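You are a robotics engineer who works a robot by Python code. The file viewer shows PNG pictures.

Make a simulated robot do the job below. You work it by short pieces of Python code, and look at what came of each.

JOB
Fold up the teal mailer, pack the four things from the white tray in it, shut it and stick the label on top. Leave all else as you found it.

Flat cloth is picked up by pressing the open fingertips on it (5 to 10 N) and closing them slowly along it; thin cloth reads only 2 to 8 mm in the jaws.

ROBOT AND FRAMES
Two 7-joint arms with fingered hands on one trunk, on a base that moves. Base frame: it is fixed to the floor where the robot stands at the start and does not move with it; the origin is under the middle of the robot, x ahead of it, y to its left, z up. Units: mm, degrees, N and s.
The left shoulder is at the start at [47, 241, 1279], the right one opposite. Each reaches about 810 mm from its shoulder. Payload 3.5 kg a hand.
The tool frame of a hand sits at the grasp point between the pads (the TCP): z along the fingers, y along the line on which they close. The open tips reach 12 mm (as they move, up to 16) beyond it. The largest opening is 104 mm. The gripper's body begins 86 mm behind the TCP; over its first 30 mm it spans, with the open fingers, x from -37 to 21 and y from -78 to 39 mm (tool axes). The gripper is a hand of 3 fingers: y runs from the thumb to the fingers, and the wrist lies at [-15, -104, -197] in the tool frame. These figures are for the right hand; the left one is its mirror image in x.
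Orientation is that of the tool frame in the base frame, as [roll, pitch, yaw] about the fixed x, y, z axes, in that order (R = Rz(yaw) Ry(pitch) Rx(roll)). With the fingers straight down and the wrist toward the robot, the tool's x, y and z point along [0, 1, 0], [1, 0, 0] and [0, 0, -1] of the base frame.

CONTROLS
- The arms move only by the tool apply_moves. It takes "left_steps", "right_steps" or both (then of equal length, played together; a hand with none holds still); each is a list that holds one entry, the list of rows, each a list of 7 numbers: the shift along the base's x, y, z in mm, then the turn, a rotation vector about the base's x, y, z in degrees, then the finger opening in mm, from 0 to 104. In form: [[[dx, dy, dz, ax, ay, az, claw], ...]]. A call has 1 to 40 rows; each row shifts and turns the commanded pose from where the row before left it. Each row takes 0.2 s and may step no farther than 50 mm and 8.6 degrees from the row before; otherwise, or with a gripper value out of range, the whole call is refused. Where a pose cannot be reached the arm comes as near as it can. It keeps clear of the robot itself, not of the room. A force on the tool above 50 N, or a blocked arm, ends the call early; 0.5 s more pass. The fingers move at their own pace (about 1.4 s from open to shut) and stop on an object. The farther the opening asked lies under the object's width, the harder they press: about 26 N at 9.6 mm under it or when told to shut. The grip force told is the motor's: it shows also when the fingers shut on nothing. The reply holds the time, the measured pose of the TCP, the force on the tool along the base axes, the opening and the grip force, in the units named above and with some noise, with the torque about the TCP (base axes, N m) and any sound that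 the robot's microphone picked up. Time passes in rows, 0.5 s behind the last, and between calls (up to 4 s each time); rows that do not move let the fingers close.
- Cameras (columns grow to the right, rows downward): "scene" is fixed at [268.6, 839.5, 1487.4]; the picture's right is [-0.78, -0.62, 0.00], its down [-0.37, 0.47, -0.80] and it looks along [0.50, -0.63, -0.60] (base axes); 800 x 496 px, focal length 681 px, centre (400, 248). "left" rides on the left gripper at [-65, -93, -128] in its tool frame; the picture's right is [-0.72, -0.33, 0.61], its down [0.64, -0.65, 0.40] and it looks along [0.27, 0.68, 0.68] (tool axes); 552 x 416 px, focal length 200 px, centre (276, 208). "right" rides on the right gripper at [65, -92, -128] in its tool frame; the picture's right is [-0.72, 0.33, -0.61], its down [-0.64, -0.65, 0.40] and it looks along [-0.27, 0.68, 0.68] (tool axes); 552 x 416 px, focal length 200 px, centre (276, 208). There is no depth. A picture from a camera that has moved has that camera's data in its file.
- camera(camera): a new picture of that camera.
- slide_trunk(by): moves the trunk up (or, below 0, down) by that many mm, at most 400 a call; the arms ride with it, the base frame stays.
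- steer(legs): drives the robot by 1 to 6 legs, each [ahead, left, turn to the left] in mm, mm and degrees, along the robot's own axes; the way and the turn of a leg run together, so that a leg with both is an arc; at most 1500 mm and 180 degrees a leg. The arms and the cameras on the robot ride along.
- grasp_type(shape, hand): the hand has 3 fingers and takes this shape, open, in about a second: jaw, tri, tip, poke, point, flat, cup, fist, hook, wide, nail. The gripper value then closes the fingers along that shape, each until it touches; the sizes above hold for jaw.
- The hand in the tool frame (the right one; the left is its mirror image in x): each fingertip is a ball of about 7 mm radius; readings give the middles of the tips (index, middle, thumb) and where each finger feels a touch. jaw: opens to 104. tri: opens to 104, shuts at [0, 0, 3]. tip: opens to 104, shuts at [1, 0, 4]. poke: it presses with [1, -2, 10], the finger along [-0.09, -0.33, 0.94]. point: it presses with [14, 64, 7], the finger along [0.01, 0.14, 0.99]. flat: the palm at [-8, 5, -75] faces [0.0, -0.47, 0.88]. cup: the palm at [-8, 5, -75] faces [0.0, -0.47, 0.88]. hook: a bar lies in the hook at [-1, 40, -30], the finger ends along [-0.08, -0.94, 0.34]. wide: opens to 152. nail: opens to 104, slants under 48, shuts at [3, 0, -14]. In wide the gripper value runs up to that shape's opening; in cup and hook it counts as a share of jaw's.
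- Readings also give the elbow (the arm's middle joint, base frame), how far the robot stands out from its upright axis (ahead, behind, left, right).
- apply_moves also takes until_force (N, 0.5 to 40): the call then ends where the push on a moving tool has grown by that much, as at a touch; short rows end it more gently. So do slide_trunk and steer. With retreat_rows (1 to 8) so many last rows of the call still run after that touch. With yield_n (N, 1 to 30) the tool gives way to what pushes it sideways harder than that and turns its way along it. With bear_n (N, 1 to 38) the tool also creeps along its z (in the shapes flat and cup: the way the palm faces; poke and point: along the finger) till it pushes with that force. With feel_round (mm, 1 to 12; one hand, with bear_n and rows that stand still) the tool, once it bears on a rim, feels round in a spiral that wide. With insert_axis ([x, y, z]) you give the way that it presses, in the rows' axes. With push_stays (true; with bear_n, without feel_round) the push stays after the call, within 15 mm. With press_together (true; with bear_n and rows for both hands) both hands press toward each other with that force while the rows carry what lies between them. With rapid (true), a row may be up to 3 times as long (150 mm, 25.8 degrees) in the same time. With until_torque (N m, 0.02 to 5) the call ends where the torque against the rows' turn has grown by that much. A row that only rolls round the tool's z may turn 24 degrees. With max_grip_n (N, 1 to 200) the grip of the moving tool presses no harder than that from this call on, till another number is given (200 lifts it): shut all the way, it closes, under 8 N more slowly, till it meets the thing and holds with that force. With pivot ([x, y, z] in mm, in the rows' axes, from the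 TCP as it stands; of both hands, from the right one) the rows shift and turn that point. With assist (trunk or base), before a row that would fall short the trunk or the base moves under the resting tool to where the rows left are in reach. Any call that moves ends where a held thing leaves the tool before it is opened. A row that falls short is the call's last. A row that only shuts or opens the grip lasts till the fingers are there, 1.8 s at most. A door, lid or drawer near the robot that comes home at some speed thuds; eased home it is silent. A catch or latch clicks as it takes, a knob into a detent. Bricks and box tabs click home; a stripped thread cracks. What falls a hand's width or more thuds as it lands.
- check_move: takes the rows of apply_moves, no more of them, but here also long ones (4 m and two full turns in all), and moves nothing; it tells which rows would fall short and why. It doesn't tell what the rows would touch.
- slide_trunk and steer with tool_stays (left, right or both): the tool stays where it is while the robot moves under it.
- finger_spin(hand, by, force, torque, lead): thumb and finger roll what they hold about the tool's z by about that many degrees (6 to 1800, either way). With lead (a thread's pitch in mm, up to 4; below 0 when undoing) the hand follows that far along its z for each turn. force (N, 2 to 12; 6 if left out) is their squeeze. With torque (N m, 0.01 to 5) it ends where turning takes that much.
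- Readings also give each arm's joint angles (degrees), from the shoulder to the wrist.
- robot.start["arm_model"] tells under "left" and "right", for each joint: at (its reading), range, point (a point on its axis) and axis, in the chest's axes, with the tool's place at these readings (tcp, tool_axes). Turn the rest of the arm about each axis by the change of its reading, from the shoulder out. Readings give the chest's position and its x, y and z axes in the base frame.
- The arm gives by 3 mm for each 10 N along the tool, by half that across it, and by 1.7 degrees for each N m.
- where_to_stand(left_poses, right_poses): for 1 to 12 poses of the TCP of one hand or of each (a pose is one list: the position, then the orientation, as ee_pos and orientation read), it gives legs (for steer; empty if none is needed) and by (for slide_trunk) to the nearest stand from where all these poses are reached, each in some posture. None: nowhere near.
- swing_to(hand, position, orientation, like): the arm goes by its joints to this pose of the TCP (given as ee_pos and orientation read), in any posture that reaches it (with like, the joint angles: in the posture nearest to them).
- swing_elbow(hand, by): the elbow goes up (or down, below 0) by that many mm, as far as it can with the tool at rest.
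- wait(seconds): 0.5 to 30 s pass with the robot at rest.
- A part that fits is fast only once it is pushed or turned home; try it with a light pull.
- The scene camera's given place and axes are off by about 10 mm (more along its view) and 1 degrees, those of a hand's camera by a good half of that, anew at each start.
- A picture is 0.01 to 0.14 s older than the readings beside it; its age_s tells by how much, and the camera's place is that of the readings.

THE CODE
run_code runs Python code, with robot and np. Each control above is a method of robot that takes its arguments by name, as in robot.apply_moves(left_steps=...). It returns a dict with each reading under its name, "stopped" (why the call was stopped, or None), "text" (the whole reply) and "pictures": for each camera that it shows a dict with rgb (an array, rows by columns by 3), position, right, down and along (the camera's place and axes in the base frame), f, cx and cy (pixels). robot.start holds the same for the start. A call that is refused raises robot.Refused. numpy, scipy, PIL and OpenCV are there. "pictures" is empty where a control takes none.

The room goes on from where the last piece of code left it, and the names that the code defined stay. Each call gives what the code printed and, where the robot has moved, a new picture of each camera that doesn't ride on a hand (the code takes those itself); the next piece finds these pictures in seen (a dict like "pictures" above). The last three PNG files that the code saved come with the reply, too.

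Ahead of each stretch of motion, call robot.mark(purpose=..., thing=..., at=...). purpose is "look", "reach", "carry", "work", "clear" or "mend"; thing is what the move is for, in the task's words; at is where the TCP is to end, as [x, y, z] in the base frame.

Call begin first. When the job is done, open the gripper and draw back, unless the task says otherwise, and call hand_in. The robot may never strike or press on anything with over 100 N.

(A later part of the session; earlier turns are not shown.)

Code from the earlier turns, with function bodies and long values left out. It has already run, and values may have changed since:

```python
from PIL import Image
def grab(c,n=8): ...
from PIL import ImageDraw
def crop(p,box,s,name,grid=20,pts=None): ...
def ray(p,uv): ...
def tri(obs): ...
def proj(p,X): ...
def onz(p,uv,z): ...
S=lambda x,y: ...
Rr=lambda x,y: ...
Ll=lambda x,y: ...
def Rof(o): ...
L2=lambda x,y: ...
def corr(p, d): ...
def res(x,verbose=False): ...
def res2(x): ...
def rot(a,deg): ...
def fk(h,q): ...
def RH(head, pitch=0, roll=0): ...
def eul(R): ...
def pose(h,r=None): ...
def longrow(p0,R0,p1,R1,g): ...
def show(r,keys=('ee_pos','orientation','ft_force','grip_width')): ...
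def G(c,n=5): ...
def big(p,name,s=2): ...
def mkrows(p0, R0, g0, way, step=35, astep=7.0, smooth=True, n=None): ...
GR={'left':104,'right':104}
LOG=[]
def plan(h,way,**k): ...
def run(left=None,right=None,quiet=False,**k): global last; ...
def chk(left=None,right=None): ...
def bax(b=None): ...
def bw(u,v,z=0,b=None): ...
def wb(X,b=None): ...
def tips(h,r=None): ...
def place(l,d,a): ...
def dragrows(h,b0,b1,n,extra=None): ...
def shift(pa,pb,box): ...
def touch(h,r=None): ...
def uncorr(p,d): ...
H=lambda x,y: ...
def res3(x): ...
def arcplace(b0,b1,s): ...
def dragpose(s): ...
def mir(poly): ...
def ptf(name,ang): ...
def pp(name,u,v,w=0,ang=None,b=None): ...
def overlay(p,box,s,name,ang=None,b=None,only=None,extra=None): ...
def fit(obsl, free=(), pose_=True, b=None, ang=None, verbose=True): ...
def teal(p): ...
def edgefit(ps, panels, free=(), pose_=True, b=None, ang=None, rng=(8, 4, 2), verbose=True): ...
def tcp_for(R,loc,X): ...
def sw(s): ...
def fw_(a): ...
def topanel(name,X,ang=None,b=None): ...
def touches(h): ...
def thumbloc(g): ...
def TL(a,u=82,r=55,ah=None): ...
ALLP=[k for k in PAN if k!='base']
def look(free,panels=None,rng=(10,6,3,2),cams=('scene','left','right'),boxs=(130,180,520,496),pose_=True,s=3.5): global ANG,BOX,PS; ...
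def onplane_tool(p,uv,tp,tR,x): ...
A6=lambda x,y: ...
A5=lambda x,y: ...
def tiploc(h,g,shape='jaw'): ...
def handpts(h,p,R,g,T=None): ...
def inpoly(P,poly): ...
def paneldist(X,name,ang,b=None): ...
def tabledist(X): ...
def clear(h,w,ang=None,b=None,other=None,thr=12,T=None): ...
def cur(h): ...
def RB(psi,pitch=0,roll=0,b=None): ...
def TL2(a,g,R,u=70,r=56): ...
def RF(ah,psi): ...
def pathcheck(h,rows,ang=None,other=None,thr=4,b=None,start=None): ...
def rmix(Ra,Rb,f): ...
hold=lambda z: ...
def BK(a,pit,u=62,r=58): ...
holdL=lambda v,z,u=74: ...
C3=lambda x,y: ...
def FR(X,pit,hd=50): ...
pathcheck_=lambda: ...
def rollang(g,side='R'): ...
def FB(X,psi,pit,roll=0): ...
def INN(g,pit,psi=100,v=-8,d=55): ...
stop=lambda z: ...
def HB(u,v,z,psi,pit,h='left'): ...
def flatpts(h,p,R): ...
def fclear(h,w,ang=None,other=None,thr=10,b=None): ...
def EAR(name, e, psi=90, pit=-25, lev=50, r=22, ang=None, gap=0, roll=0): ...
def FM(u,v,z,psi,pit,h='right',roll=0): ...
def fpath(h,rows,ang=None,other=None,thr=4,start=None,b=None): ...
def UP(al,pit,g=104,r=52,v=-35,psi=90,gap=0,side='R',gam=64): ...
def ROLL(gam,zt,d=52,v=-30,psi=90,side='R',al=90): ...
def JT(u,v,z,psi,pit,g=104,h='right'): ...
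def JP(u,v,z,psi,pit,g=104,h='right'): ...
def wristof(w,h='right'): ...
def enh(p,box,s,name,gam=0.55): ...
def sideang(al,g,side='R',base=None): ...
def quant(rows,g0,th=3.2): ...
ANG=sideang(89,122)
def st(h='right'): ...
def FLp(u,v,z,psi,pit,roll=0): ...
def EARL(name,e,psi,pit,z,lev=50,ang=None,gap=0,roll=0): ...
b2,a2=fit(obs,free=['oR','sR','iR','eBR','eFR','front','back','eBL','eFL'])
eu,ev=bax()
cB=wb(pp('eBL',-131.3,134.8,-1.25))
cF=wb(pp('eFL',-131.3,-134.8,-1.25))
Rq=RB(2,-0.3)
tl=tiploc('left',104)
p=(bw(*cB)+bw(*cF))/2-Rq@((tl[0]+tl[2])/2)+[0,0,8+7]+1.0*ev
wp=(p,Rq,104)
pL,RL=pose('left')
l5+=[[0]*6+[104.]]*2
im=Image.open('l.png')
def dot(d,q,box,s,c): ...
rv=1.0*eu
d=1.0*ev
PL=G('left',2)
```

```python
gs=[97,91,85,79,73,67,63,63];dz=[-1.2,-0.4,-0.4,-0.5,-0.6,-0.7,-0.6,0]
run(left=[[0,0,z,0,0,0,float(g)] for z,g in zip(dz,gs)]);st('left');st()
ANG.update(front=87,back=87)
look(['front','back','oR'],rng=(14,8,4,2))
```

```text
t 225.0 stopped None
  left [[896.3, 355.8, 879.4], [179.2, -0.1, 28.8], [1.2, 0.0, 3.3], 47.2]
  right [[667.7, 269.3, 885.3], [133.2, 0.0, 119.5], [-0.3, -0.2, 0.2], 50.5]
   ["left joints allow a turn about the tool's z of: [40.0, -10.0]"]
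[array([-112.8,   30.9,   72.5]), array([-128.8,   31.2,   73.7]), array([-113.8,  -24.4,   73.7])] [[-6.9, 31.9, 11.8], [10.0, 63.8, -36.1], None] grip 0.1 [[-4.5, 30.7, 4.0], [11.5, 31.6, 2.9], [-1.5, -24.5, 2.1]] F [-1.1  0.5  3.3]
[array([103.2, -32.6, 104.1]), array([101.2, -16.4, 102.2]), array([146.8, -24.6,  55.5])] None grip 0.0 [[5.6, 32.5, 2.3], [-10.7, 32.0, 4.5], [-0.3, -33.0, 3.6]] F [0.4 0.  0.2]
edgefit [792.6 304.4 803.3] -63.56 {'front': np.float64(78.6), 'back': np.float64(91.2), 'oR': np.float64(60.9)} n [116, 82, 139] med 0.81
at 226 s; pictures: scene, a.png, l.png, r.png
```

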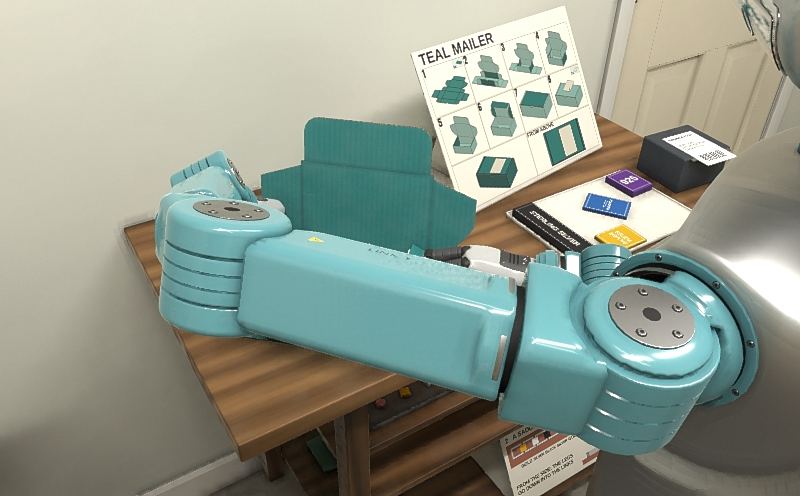

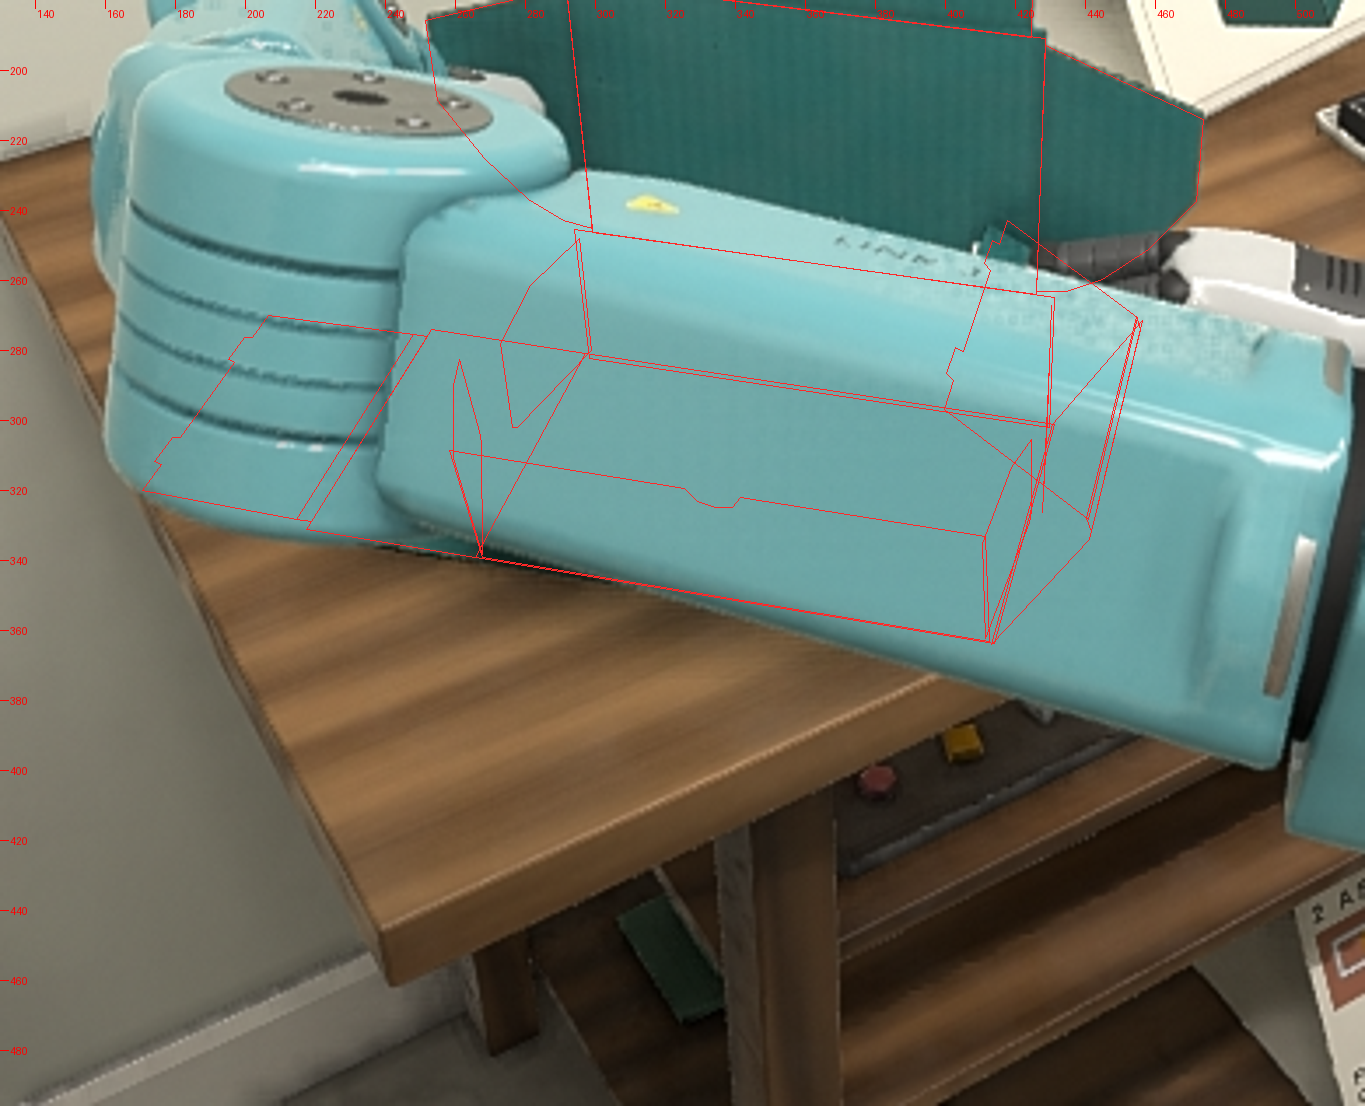

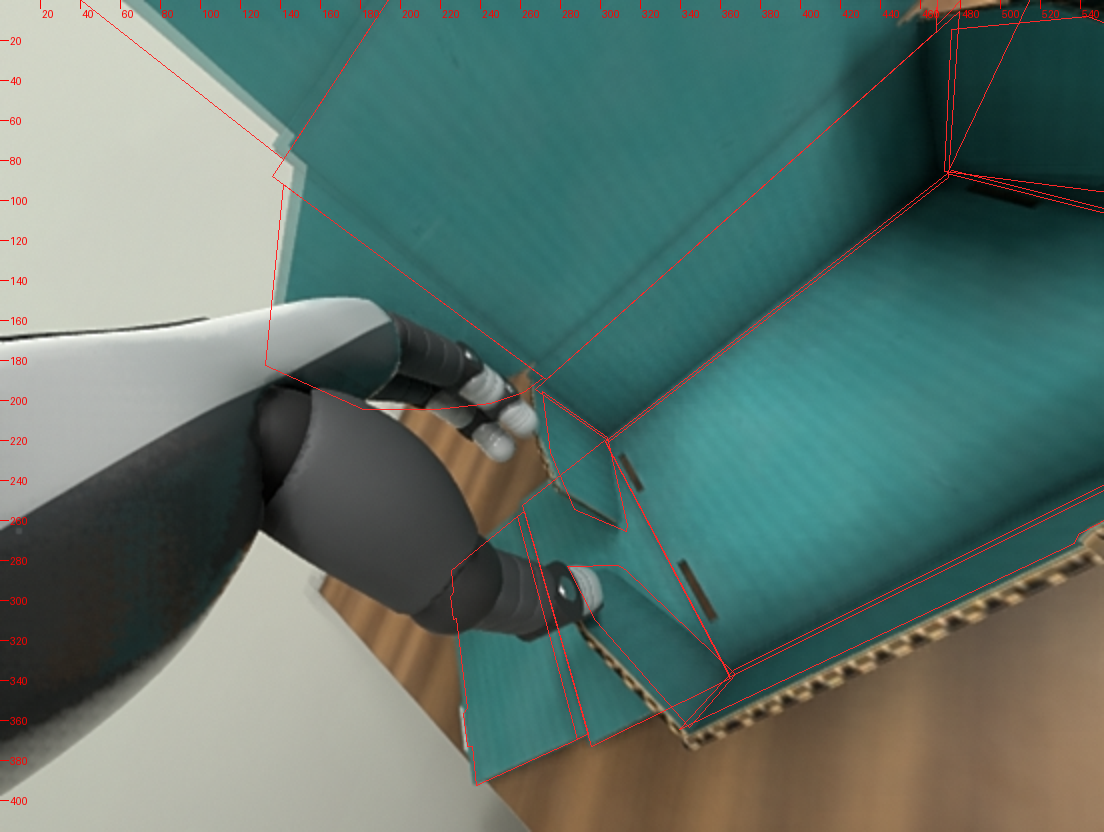

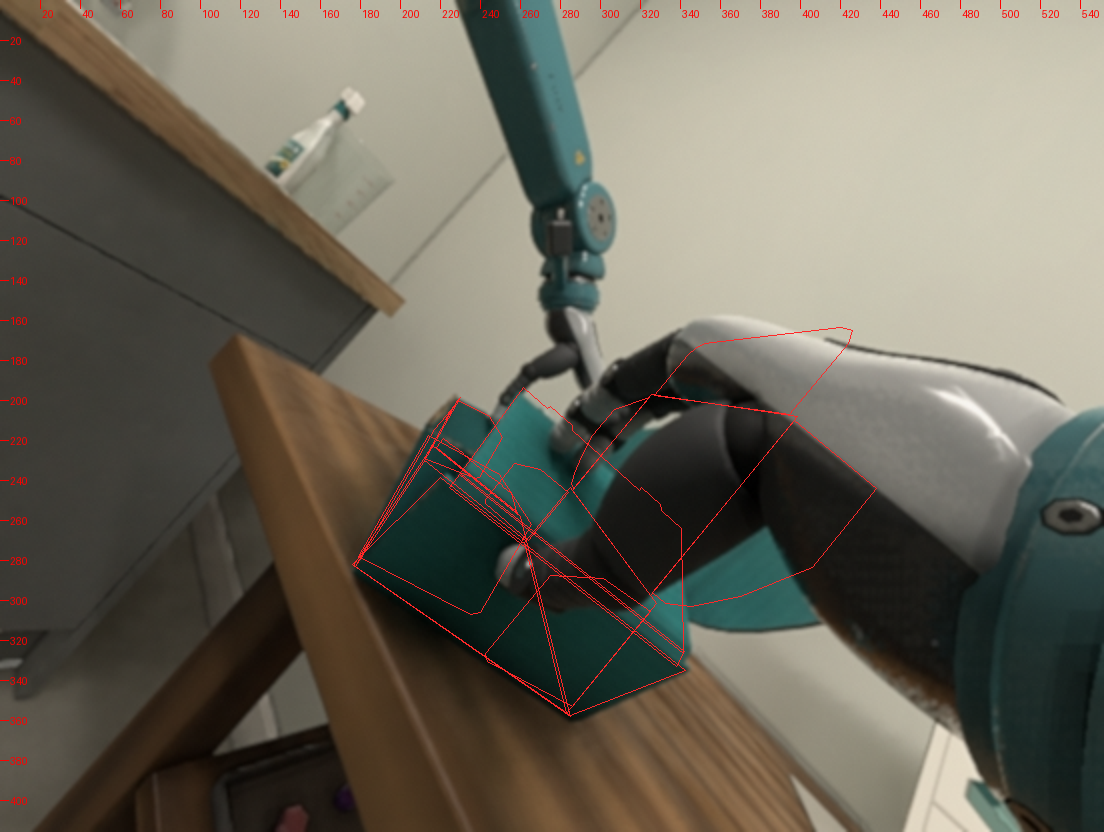

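```python
ANG.update(front=77,back=79,eFL=64,oR=63)
PL=G('left',6);PR=G('right',6);PSc=G('scene',4)
BOX,ANG=edgefit([PSc,PL,PR],ALLP,free=['oR','front','back','iR','eBL','eFL'],rng=(6,4,3,2))
overlay(PL,(0,0,552,416),2.2,'l.png');overlay(PSc,(130,100,520,400),3,'a.png');enh(PR,(150,150,380,380),4,'r.png',gam=0.6)
```

```text
edgefit [792.4 303.9 803.3] -63.24 {'oR': np.float64(61.7), 'front': np.float64(77.9), 'back': np.float64(79.3), 'iR': np.float64(41.5), 'eBL': np.float64(76.1), 'eFL': np.float64(63.8)} n [124, 112, 160] med 0.72
at 226 s; pictures: l.png, a.png, r.png
```

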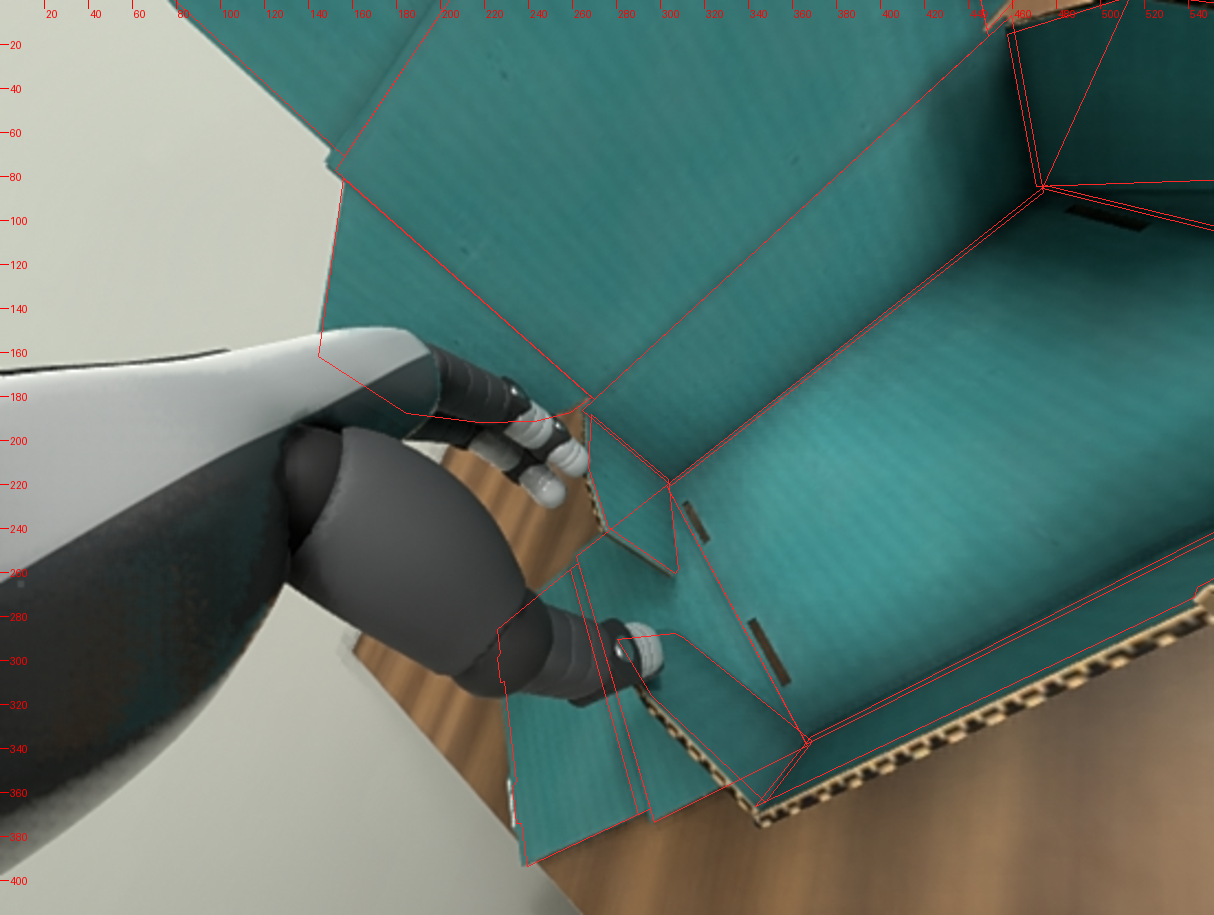

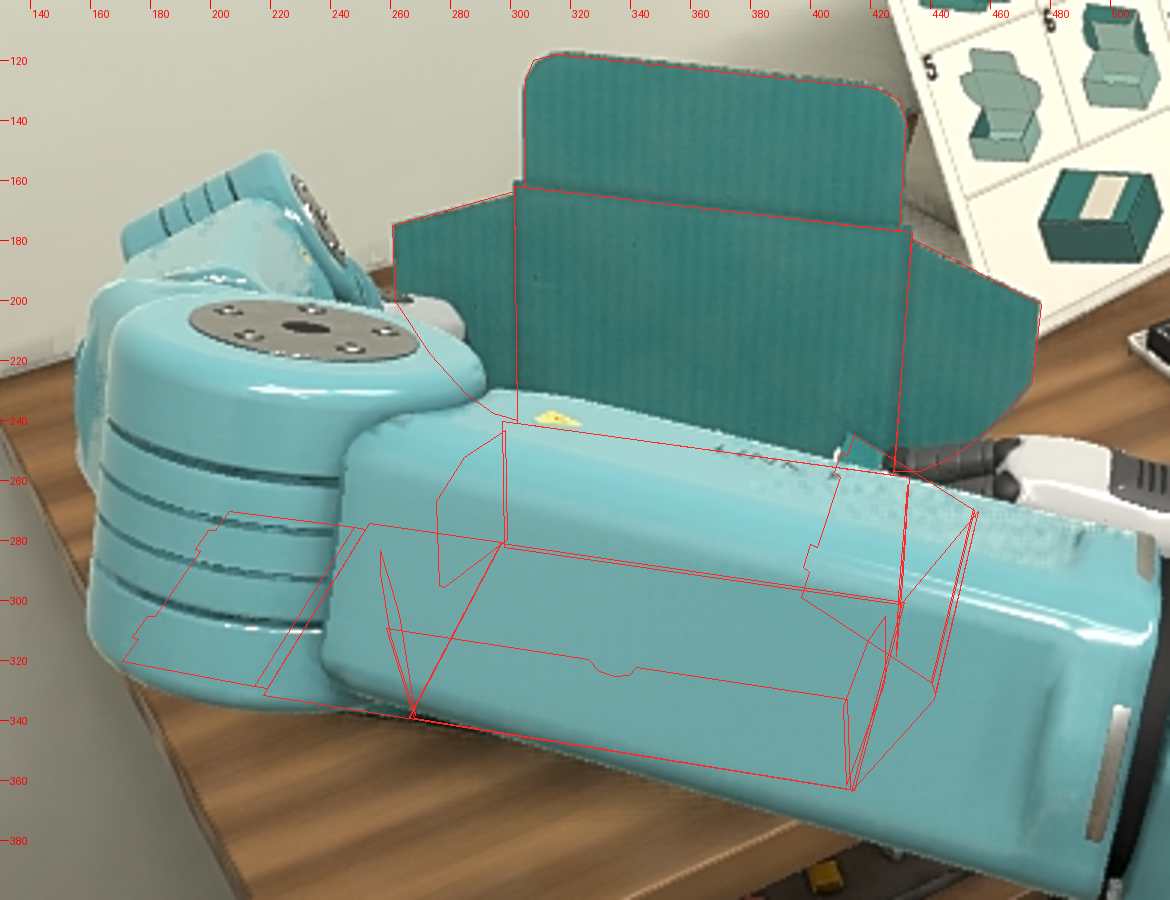

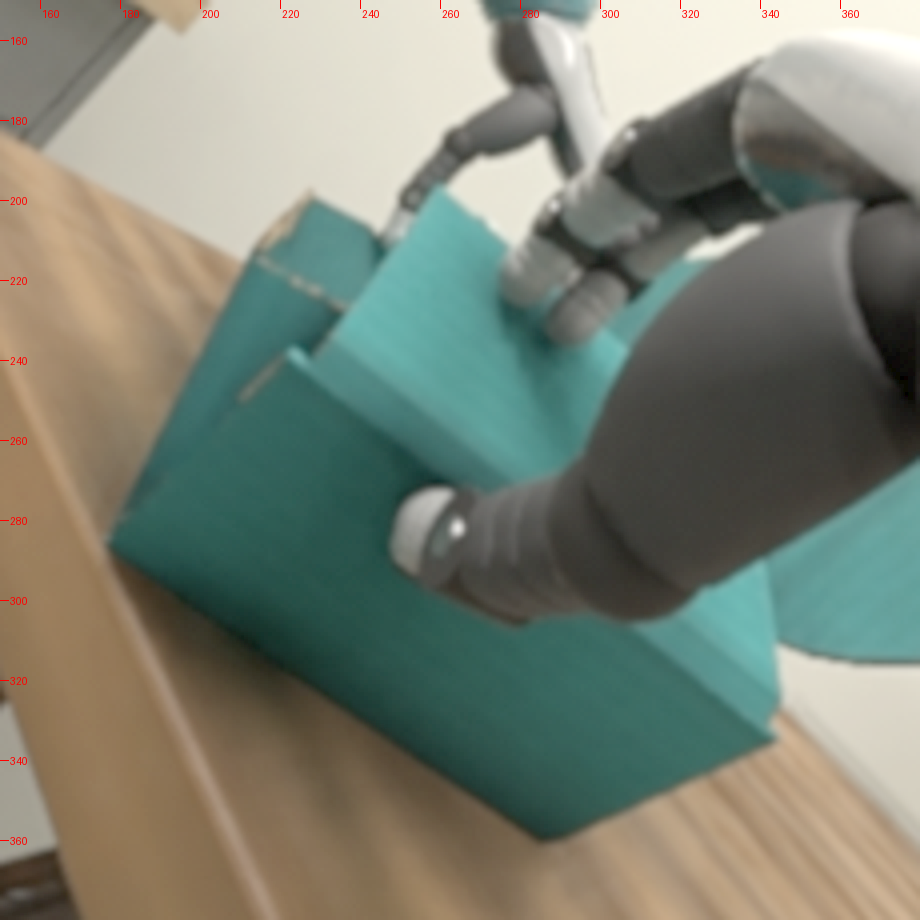

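```python
ANG.update(front=76.5);eu,ev=bax()
pL,RL=pose('left');Rq=RB(1,6)
p1=bw(-100,-22,92)
l6=plan('left',[(pL+[0,0,14],RL,63),(p1,Rq,63)],step=14);print(len(l6));pathcheck('left',l6,thr=4);print(clear('left',(p1,Rq,152),thr=15));t=chk(left=l6)
if 'short' not in t:
    robot.mark(purpose='mend',thing='front wall and back left ear of the mailer',at=[float(x) for x in p1])
    run(left=l6,quiet=True)
    last=robot.grasp_type(shape='wide',hand='left');GR['left']=152;st('left');print(last['left_grip_width'])
    look(['front','back','eBL','eFL'],rng=(6,4,2))
```

```text
3

every row is in reach
left fingertips at the last pose, as now bent (base frame): [[886.0, 327.0, 894.0], [899.0, 339.0, 893.0], [853.0, 403.0, 886.0]]
[array([-115.1,   83.2,   95.1]), array([-132.1,   80.6,   93.6]), array([-116.3,  -79.8,   90.2])] None grip 0.1 [[-5.7, 81.0, -12.3], [11.4, 79.0, -10.8], [1.6, -81.9, -12.5]] F [ 0.4 -0.3  0.2]
146.7
edgefit [793.6 304.8 803.3] -63.1 {'front': np.float64(74.5), 'back': np.float64(74.8), 'eBL': np.float64(77.1), 'eFL': np.float64(56.6)} n [125, 116, 153] med 0.75
at 228 s; pictures: scene, a.png, l.png, r.png
```

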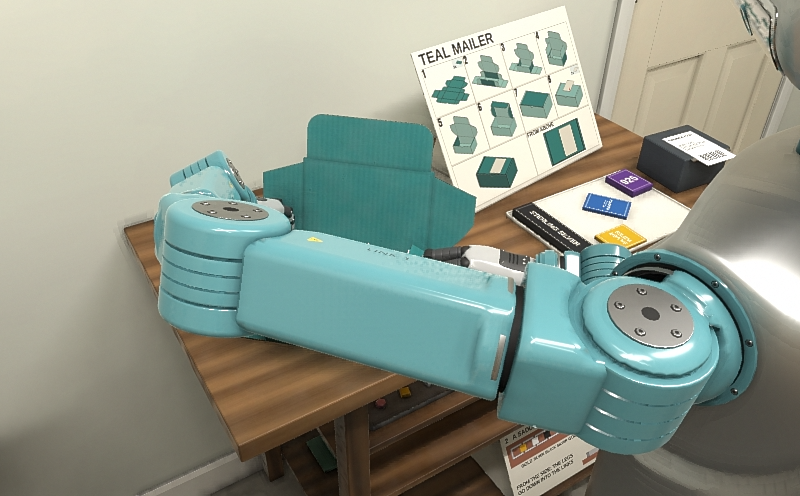

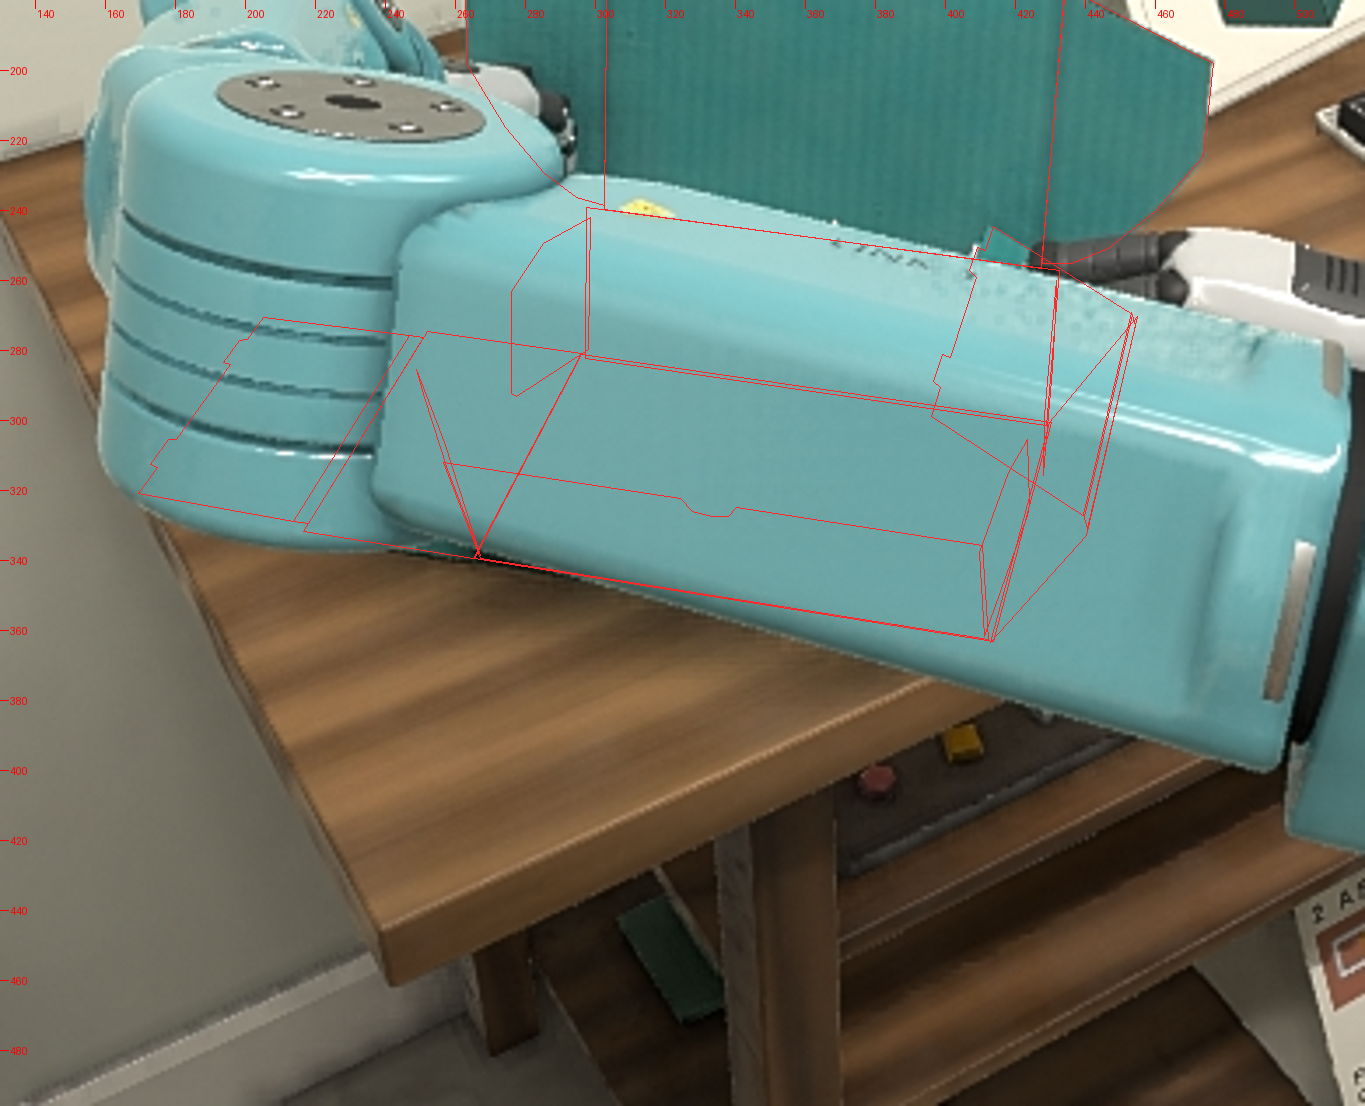

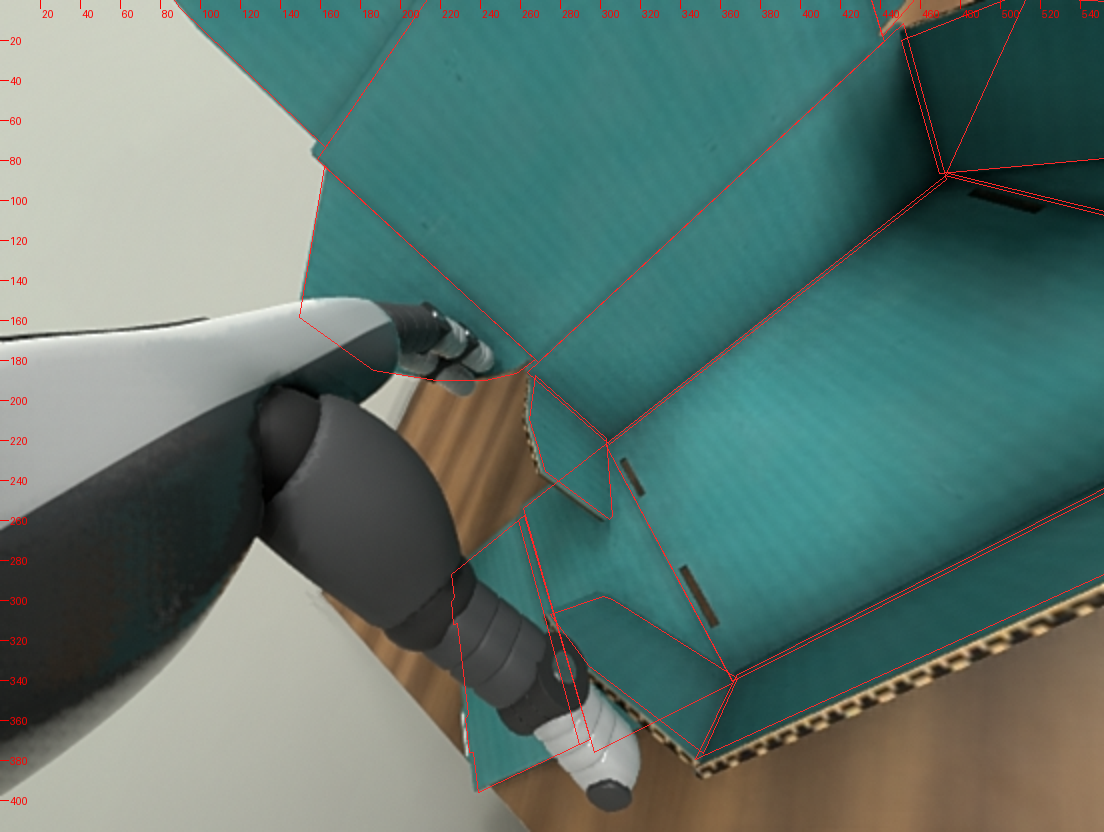

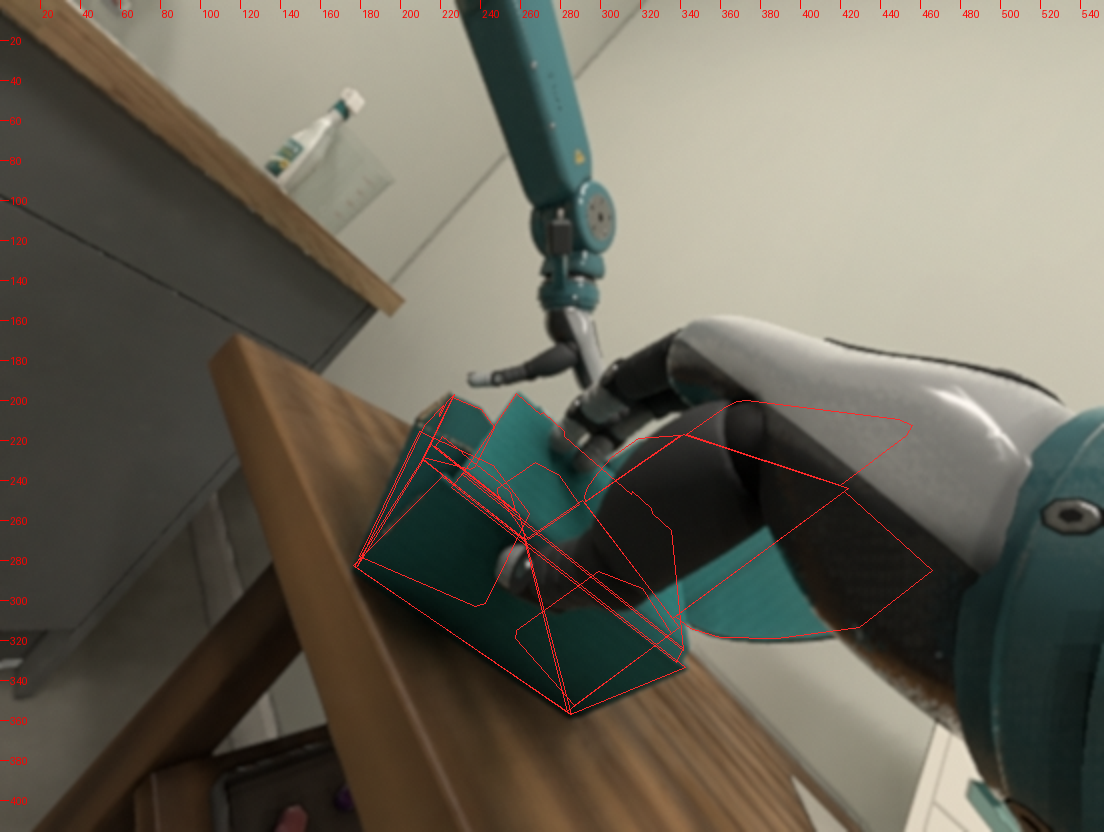

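```python
print(LOG[-1]['text'][-600:]);print(LOG[-1]['left_ee_pos'],LOG[-1]['left_orientation'],LOG[-1]['left_grip_width'],LOG[-1]['left_fingertips'])
show(last);print(wb(pose('left')[0]))
print(last['text'])
```

```text
ht_fingertips: [[5.6, 32.5, 2.3], [-10.7, 32.0, 4.5], [-0.3, -33.0, 3.6]]
right_joint angles: [18.5, 12.4, -52.4, 120.3, -13.9, -34.9, 26.8]
right_elbow: [300.8, -34.7, 850.4]
left joints allow a turn about the tool's z of: [40.0, -10.0]
trunk travel left (down, up): [-244.0, 510.0]
robot x, y, heading: [218.1, 272.3, -12.9]
stands out: [703.0, 240.0, 488.0, 354.0]
chest position: [281.9, 259.6, 1149.7]
chest axes: [[0.9598, -0.2185, -0.1764], [0.222, 0.975, 0.0001], [0.172, -0.0393, 0.9843]]
stopped in row 1 (left hand): the held thing left the tool; the commanded pose is now the measured one
[899.0, 353.2, 883.5] [177.8, -0.1, 28.9] 63.8 [[-5.8, 38.6, 4.8], [10.9, 39.0, 3.9], [0.6, -39.7, 2.8]]
t 227.8 stopped None
  left [[898.7, 354.8, 883.6], [178.2, -0.2, 28.9], [-0.5, 0.1, 0.2], 146.7]
  right [[667.9, 269.3, 885.4], [133.2, 0.0, 119.5], [-0.3, 0.3, 0.5], 50.7]
[-116.34831338    2.95893092   80.3       ]
time_s: 227.8
left_ee_pos: [898.7, 354.8, 883.6]
left_orientation: [178.2, -0.2, 28.9]
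left_ft_force: [-0.5, 0.1, 0.2]
left_ft_torque: [0.0, -0.02, -0.01]
left_grip_width: 146.7
left_grip_force: 0.1
left_shape: wide
left_fingertips: [[-5.7, 81.0, -12.3], [11.4, 79.0, -10.8], [1.6, -81.9, -12.5]]
left_joint angles: [107.2, 40.2, -117.3, 70.3, -53.6, 36.0, 143.7]
left_elbow: [634.5, 606.1, 1164.1]
right_ee_pos: [667.9, 269.3, 885.4]
right_orientation: [133.2, 0.0, 119.5]
right_ft_force: [-0.3, 0.3, 0.5]
right_ft_torque: [-0.01, -0.03, 0.0]
right_grip_width: 50.7
right_grip_force: 0.1
right_shape: jaw
right_fingertips: [[5.6, 32.5, 2.3], [-10.7, 32.0, 4.5], [-0.3, -33.0, 3.6]]
right_joint angles: [18.5, 12.4, -52.4, 120.3, -13.9, -34.9, 26.8]
right_elbow: [300.8, -34.7, 850.4]
trunk travel left (down, up): [-244.0, 510.0]
robot x, y, heading: [218.1, 272.3, -12.9]
stands out: [718.0, 240.0, 489.0, 354.0]
chest position: [282.0, 259.7, 1149.8]
chest axes: [[0.9598, -0.2184, -0.1765], [0.2219, 0.9751, 0.0], [0.1721, -0.0392, 0.9843]]
at 228 s; pictures: none, as the robot has not moved
```

```python
def go(h,way,other=None,tries=3,quiet=False,g=None,extra=0,**k):
    # follow the way; go on from the measured pose after a false 'held thing left' stop
    pk={a:k.pop(a) for a in ('step','astep','n','smooth') if a in k}
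    rows=plan(h,way,**pk)
    if g is not None: rows=[r[:6]+[float(g)] for r in rows]
    rows+=[[0]*6+[rows[-1][6]]]*extra
    t=robot.check_move(**{h+'_steps':[rows]})['text']
    if 'short' in t: print('NOT RUN',t);return False
    run(**{h:rows},quiet=quiet,**k)
    s=last['stopped']
    if s and 'held thing left' in s and tries>0:
        p=pose(h)[0];i=int(np.argmin([np.linalg.norm(p-w[0]) for w in way]))
        rest=way[i:] if (i==len(way)-1 or np.dot(way[i+1][0]-way[i][0],p-way[i][0])<0) else way[i+1:]
        print('  false stop, going on');pk.pop('n',None)
        return go(h,rest,tries=tries-1,quiet=quiet,g=g,extra=extra,**pk,**k)
    if s and quiet: print('STOPPED',s)
    return not s
ANG.update(front=73.5,back=75.2);eu,ev=bax()
cB=wb(pp('eBL',-135.3,134.8,-1.25));print(cB,wb(pp('front',-100,-138.5,-2.5)))
Rq=RB(1,4.5);mid=np.array([11.3,77.5,-7.5])
p=tcp_for(Rq,mid,bw(cB[0]-0.5,cB[1],cB[2]+7.5+6));print(wb(p),wb(p+Rq@[1,-79,-9]))
pL,RL=pose('left')
robot.mark(purpose='mend',thing='front wall and back left ear of the mailer',at=[float(x) for x in p])
go('left',[(pL+[0,0,5]-12*ev+6*eu,RB(1,3),143),(p,Rq,143)],step=10,g=143,extra=1);st('left')
PL=G('left',6)
enh(PL,(200,130,440,416),4,'l.png',gam=0.75)
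im=Image.open('l.png');d=ImageDraw.Draw(im)
for k,uv in (('eBL',(-166.7,121.5)),('eBL',(-142,134.8)),('eBL',(-105.3,134.8)),('front',(-105.3,-138.5)),('base',(-105.3,67)),('base',(-105.3,-67))): dot(d,proj(PL,pp(k,*uv,-1.25)),(200,130),4,'red')
for x in tips('left'): dot(d,proj(PL,x),(200,130),4,'yellow');dot(d,proj(PL,np.r_[x[:2],803.3+71.8]),(200,130),4,'blue')
im.save('l.png')
```

```text
[-112.00041429   56.04720946   71.77041377] [-100.          -88.50562181   66.95059186]
[-99.86401309 -20.41655088  71.71295385] [-99.47704717 -99.88450197  74.48694129]
t 229.1 stopped None
  left [[872.6, 368.9, 876.6], [175.6, -0.2, 27.9], [0.4, -0.2, -0.3], 141.8]
  right [[667.9, 269.3, 885.3], [133.2, 0.0, 119.5], [0.3, 0.7, 0.5], 51.4]
   ["left joints allow a turn about the tool's z of: [50.0, -10.0]"]
[array([-94.4,  55.6,  88.6]), array([-111.6,   56.8,   88.4]), array([ -97.7, -100.5,   77. ])] None grip 0.0 [[-6.3, 77.9, -9.4], [10.8, 79.3, -9.0], [-0.4, -78.6, -9.8]] F [-0.3  0.4 -0.3]
at 229 s; pictures: scene, l.png
```

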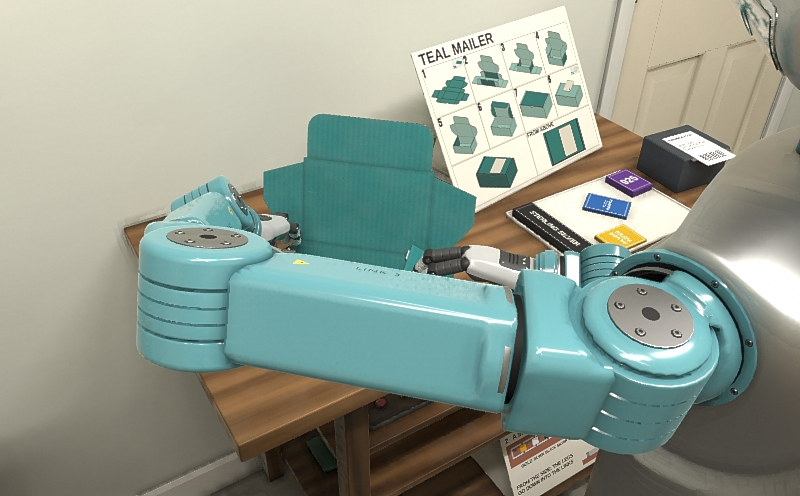

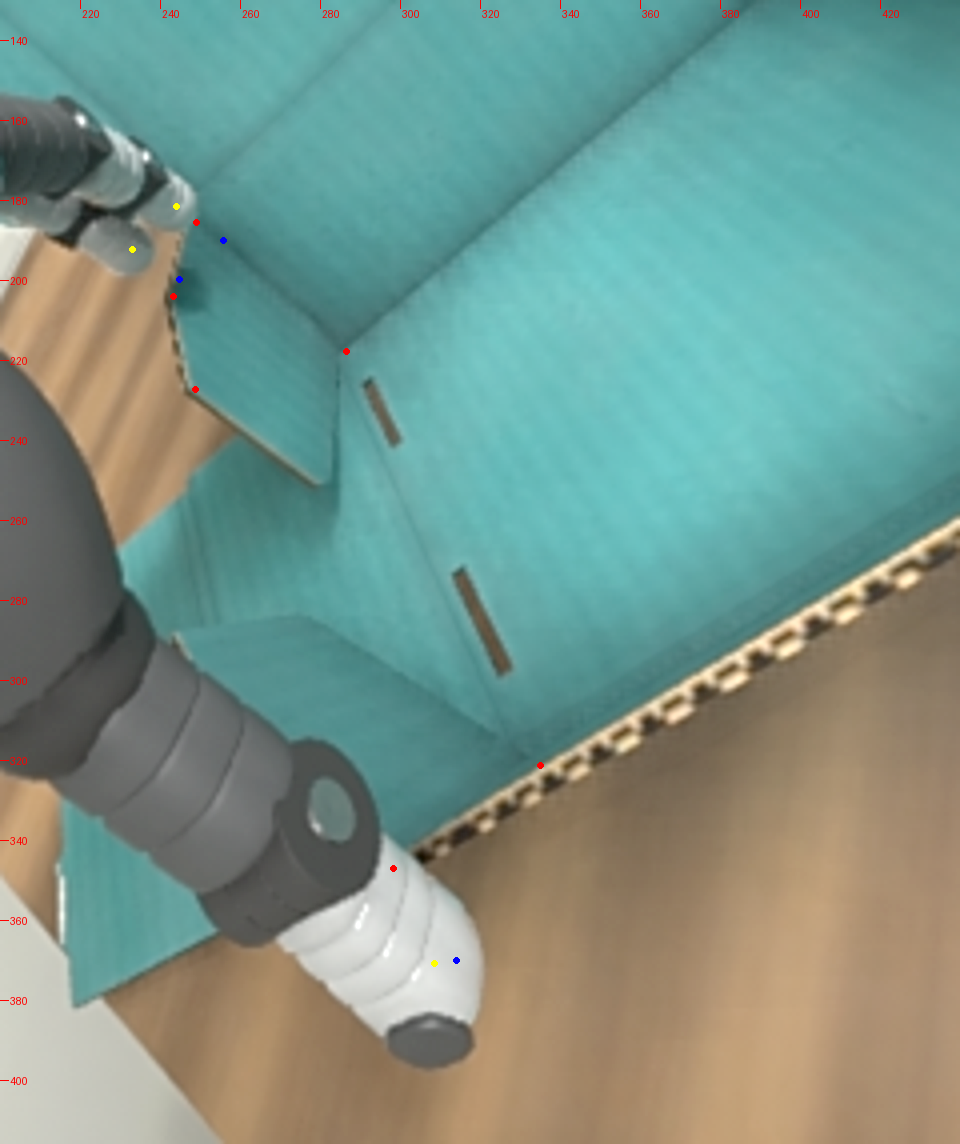

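```python
robot.mark(purpose='work',thing='front and back walls of the mailer, drawn upright',at=[float(x) for x in p+[0,0,-9]])
d=-0.4*eu
run(left=[[float(d[0]),float(d[1]),-5,0,0,0,143.],[0,0,-4,0,0,0,143.],[0,0,-2.5,0,0,0,143.]],max_grip_n=6);st('left')
```

```text
t 230.1 stopped None
  left [[873.0, 368.9, 866.1], [175.4, -0.1, 27.9], [-0.9, 0.8, 2.6], 142.3]
  right [[667.8, 269.4, 885.3], [133.2, 0.0, 119.4], [-0.6, -0.1, -0.1], 51.4]
   ["left joints allow a turn about the tool's z of: [50.0, -10.0]"]
[array([-94.8,  55.8,  78.4]), array([-111.8,   56.7,   79.4]), array([ -97.8, -100.8,   67.1])] [None, [10.1, 78.5, -3.6], None] grip 0.1 [[-6.3, 77.9, -9.4], [10.7, 79.2, -10.3], [-0.6, -79.0, -10.7]] F [ 0.4 -1.1  2.6]
at 230 s; pictures: scene
```

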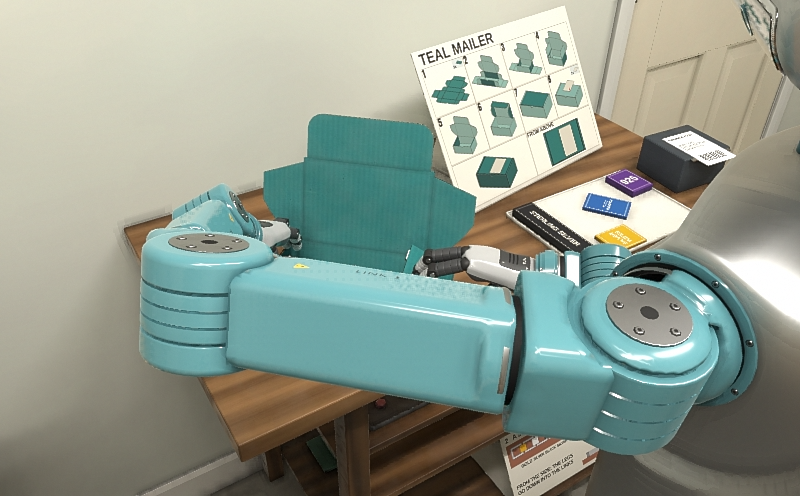

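```python
gs=[143,137,131,125,119,113,108,108];dz=[-1,0,0.2,0.3,0.3,0.3,0.2,0]
run(left=[[0,0,z,0,0,0,float(g)] for z,g in zip(dz,gs)]);st('left');st()
ANG.update(front=88,back=88)
look(['front','back','oR'],rng=(14,8,4,2))
```

```text
t 232.5 stopped None
  left [[873.4, 368.3, 866.0], [175.3, -0.1, 27.9], [-0.6, 0.5, 4.5], 136.9]
  right [[667.6, 269.3, 885.4], [133.2, 0.0, 119.5], [0.0, -1.0, 0.0], 51.4]
   ["left joints allow a turn about the tool's z of: [50.0, -10.0]"]
[array([-94.8,  50.5,  75.1]), array([-112.4,   56.2,   77.9]), array([-97.3, -93.5,  63.8])] [None, [10.2, 79.7, -2.2], [-0.1, -62.6, -11.5]] grip 4.7 [[-6.3, 71.7, -6.6], [11.2, 77.9, -8.8], [-1.3, -72.7, -7.1]] F [ 0.3 -0.7  4.5]
[array([104.8, -32. , 104.2]), array([102.8, -15.8, 102.3]), array([148.4, -24.1,  55.6])] None grip 0.0 [[5.6, 32.5, 2.3], [-10.7, 32.0, 4.5], [-0.3, -33.0, 3.6]] F [0.5 0.9 0. ]
edgefit [794.5 302.6 803.3] -63.15 {'front': np.float64(77.0), 'back': np.float64(76.8), 'oR': np.float64(63.1)} n [117, 145, 149] med 0.8
at 232 s; pictures: scene, a.png, l.png, r.png
```

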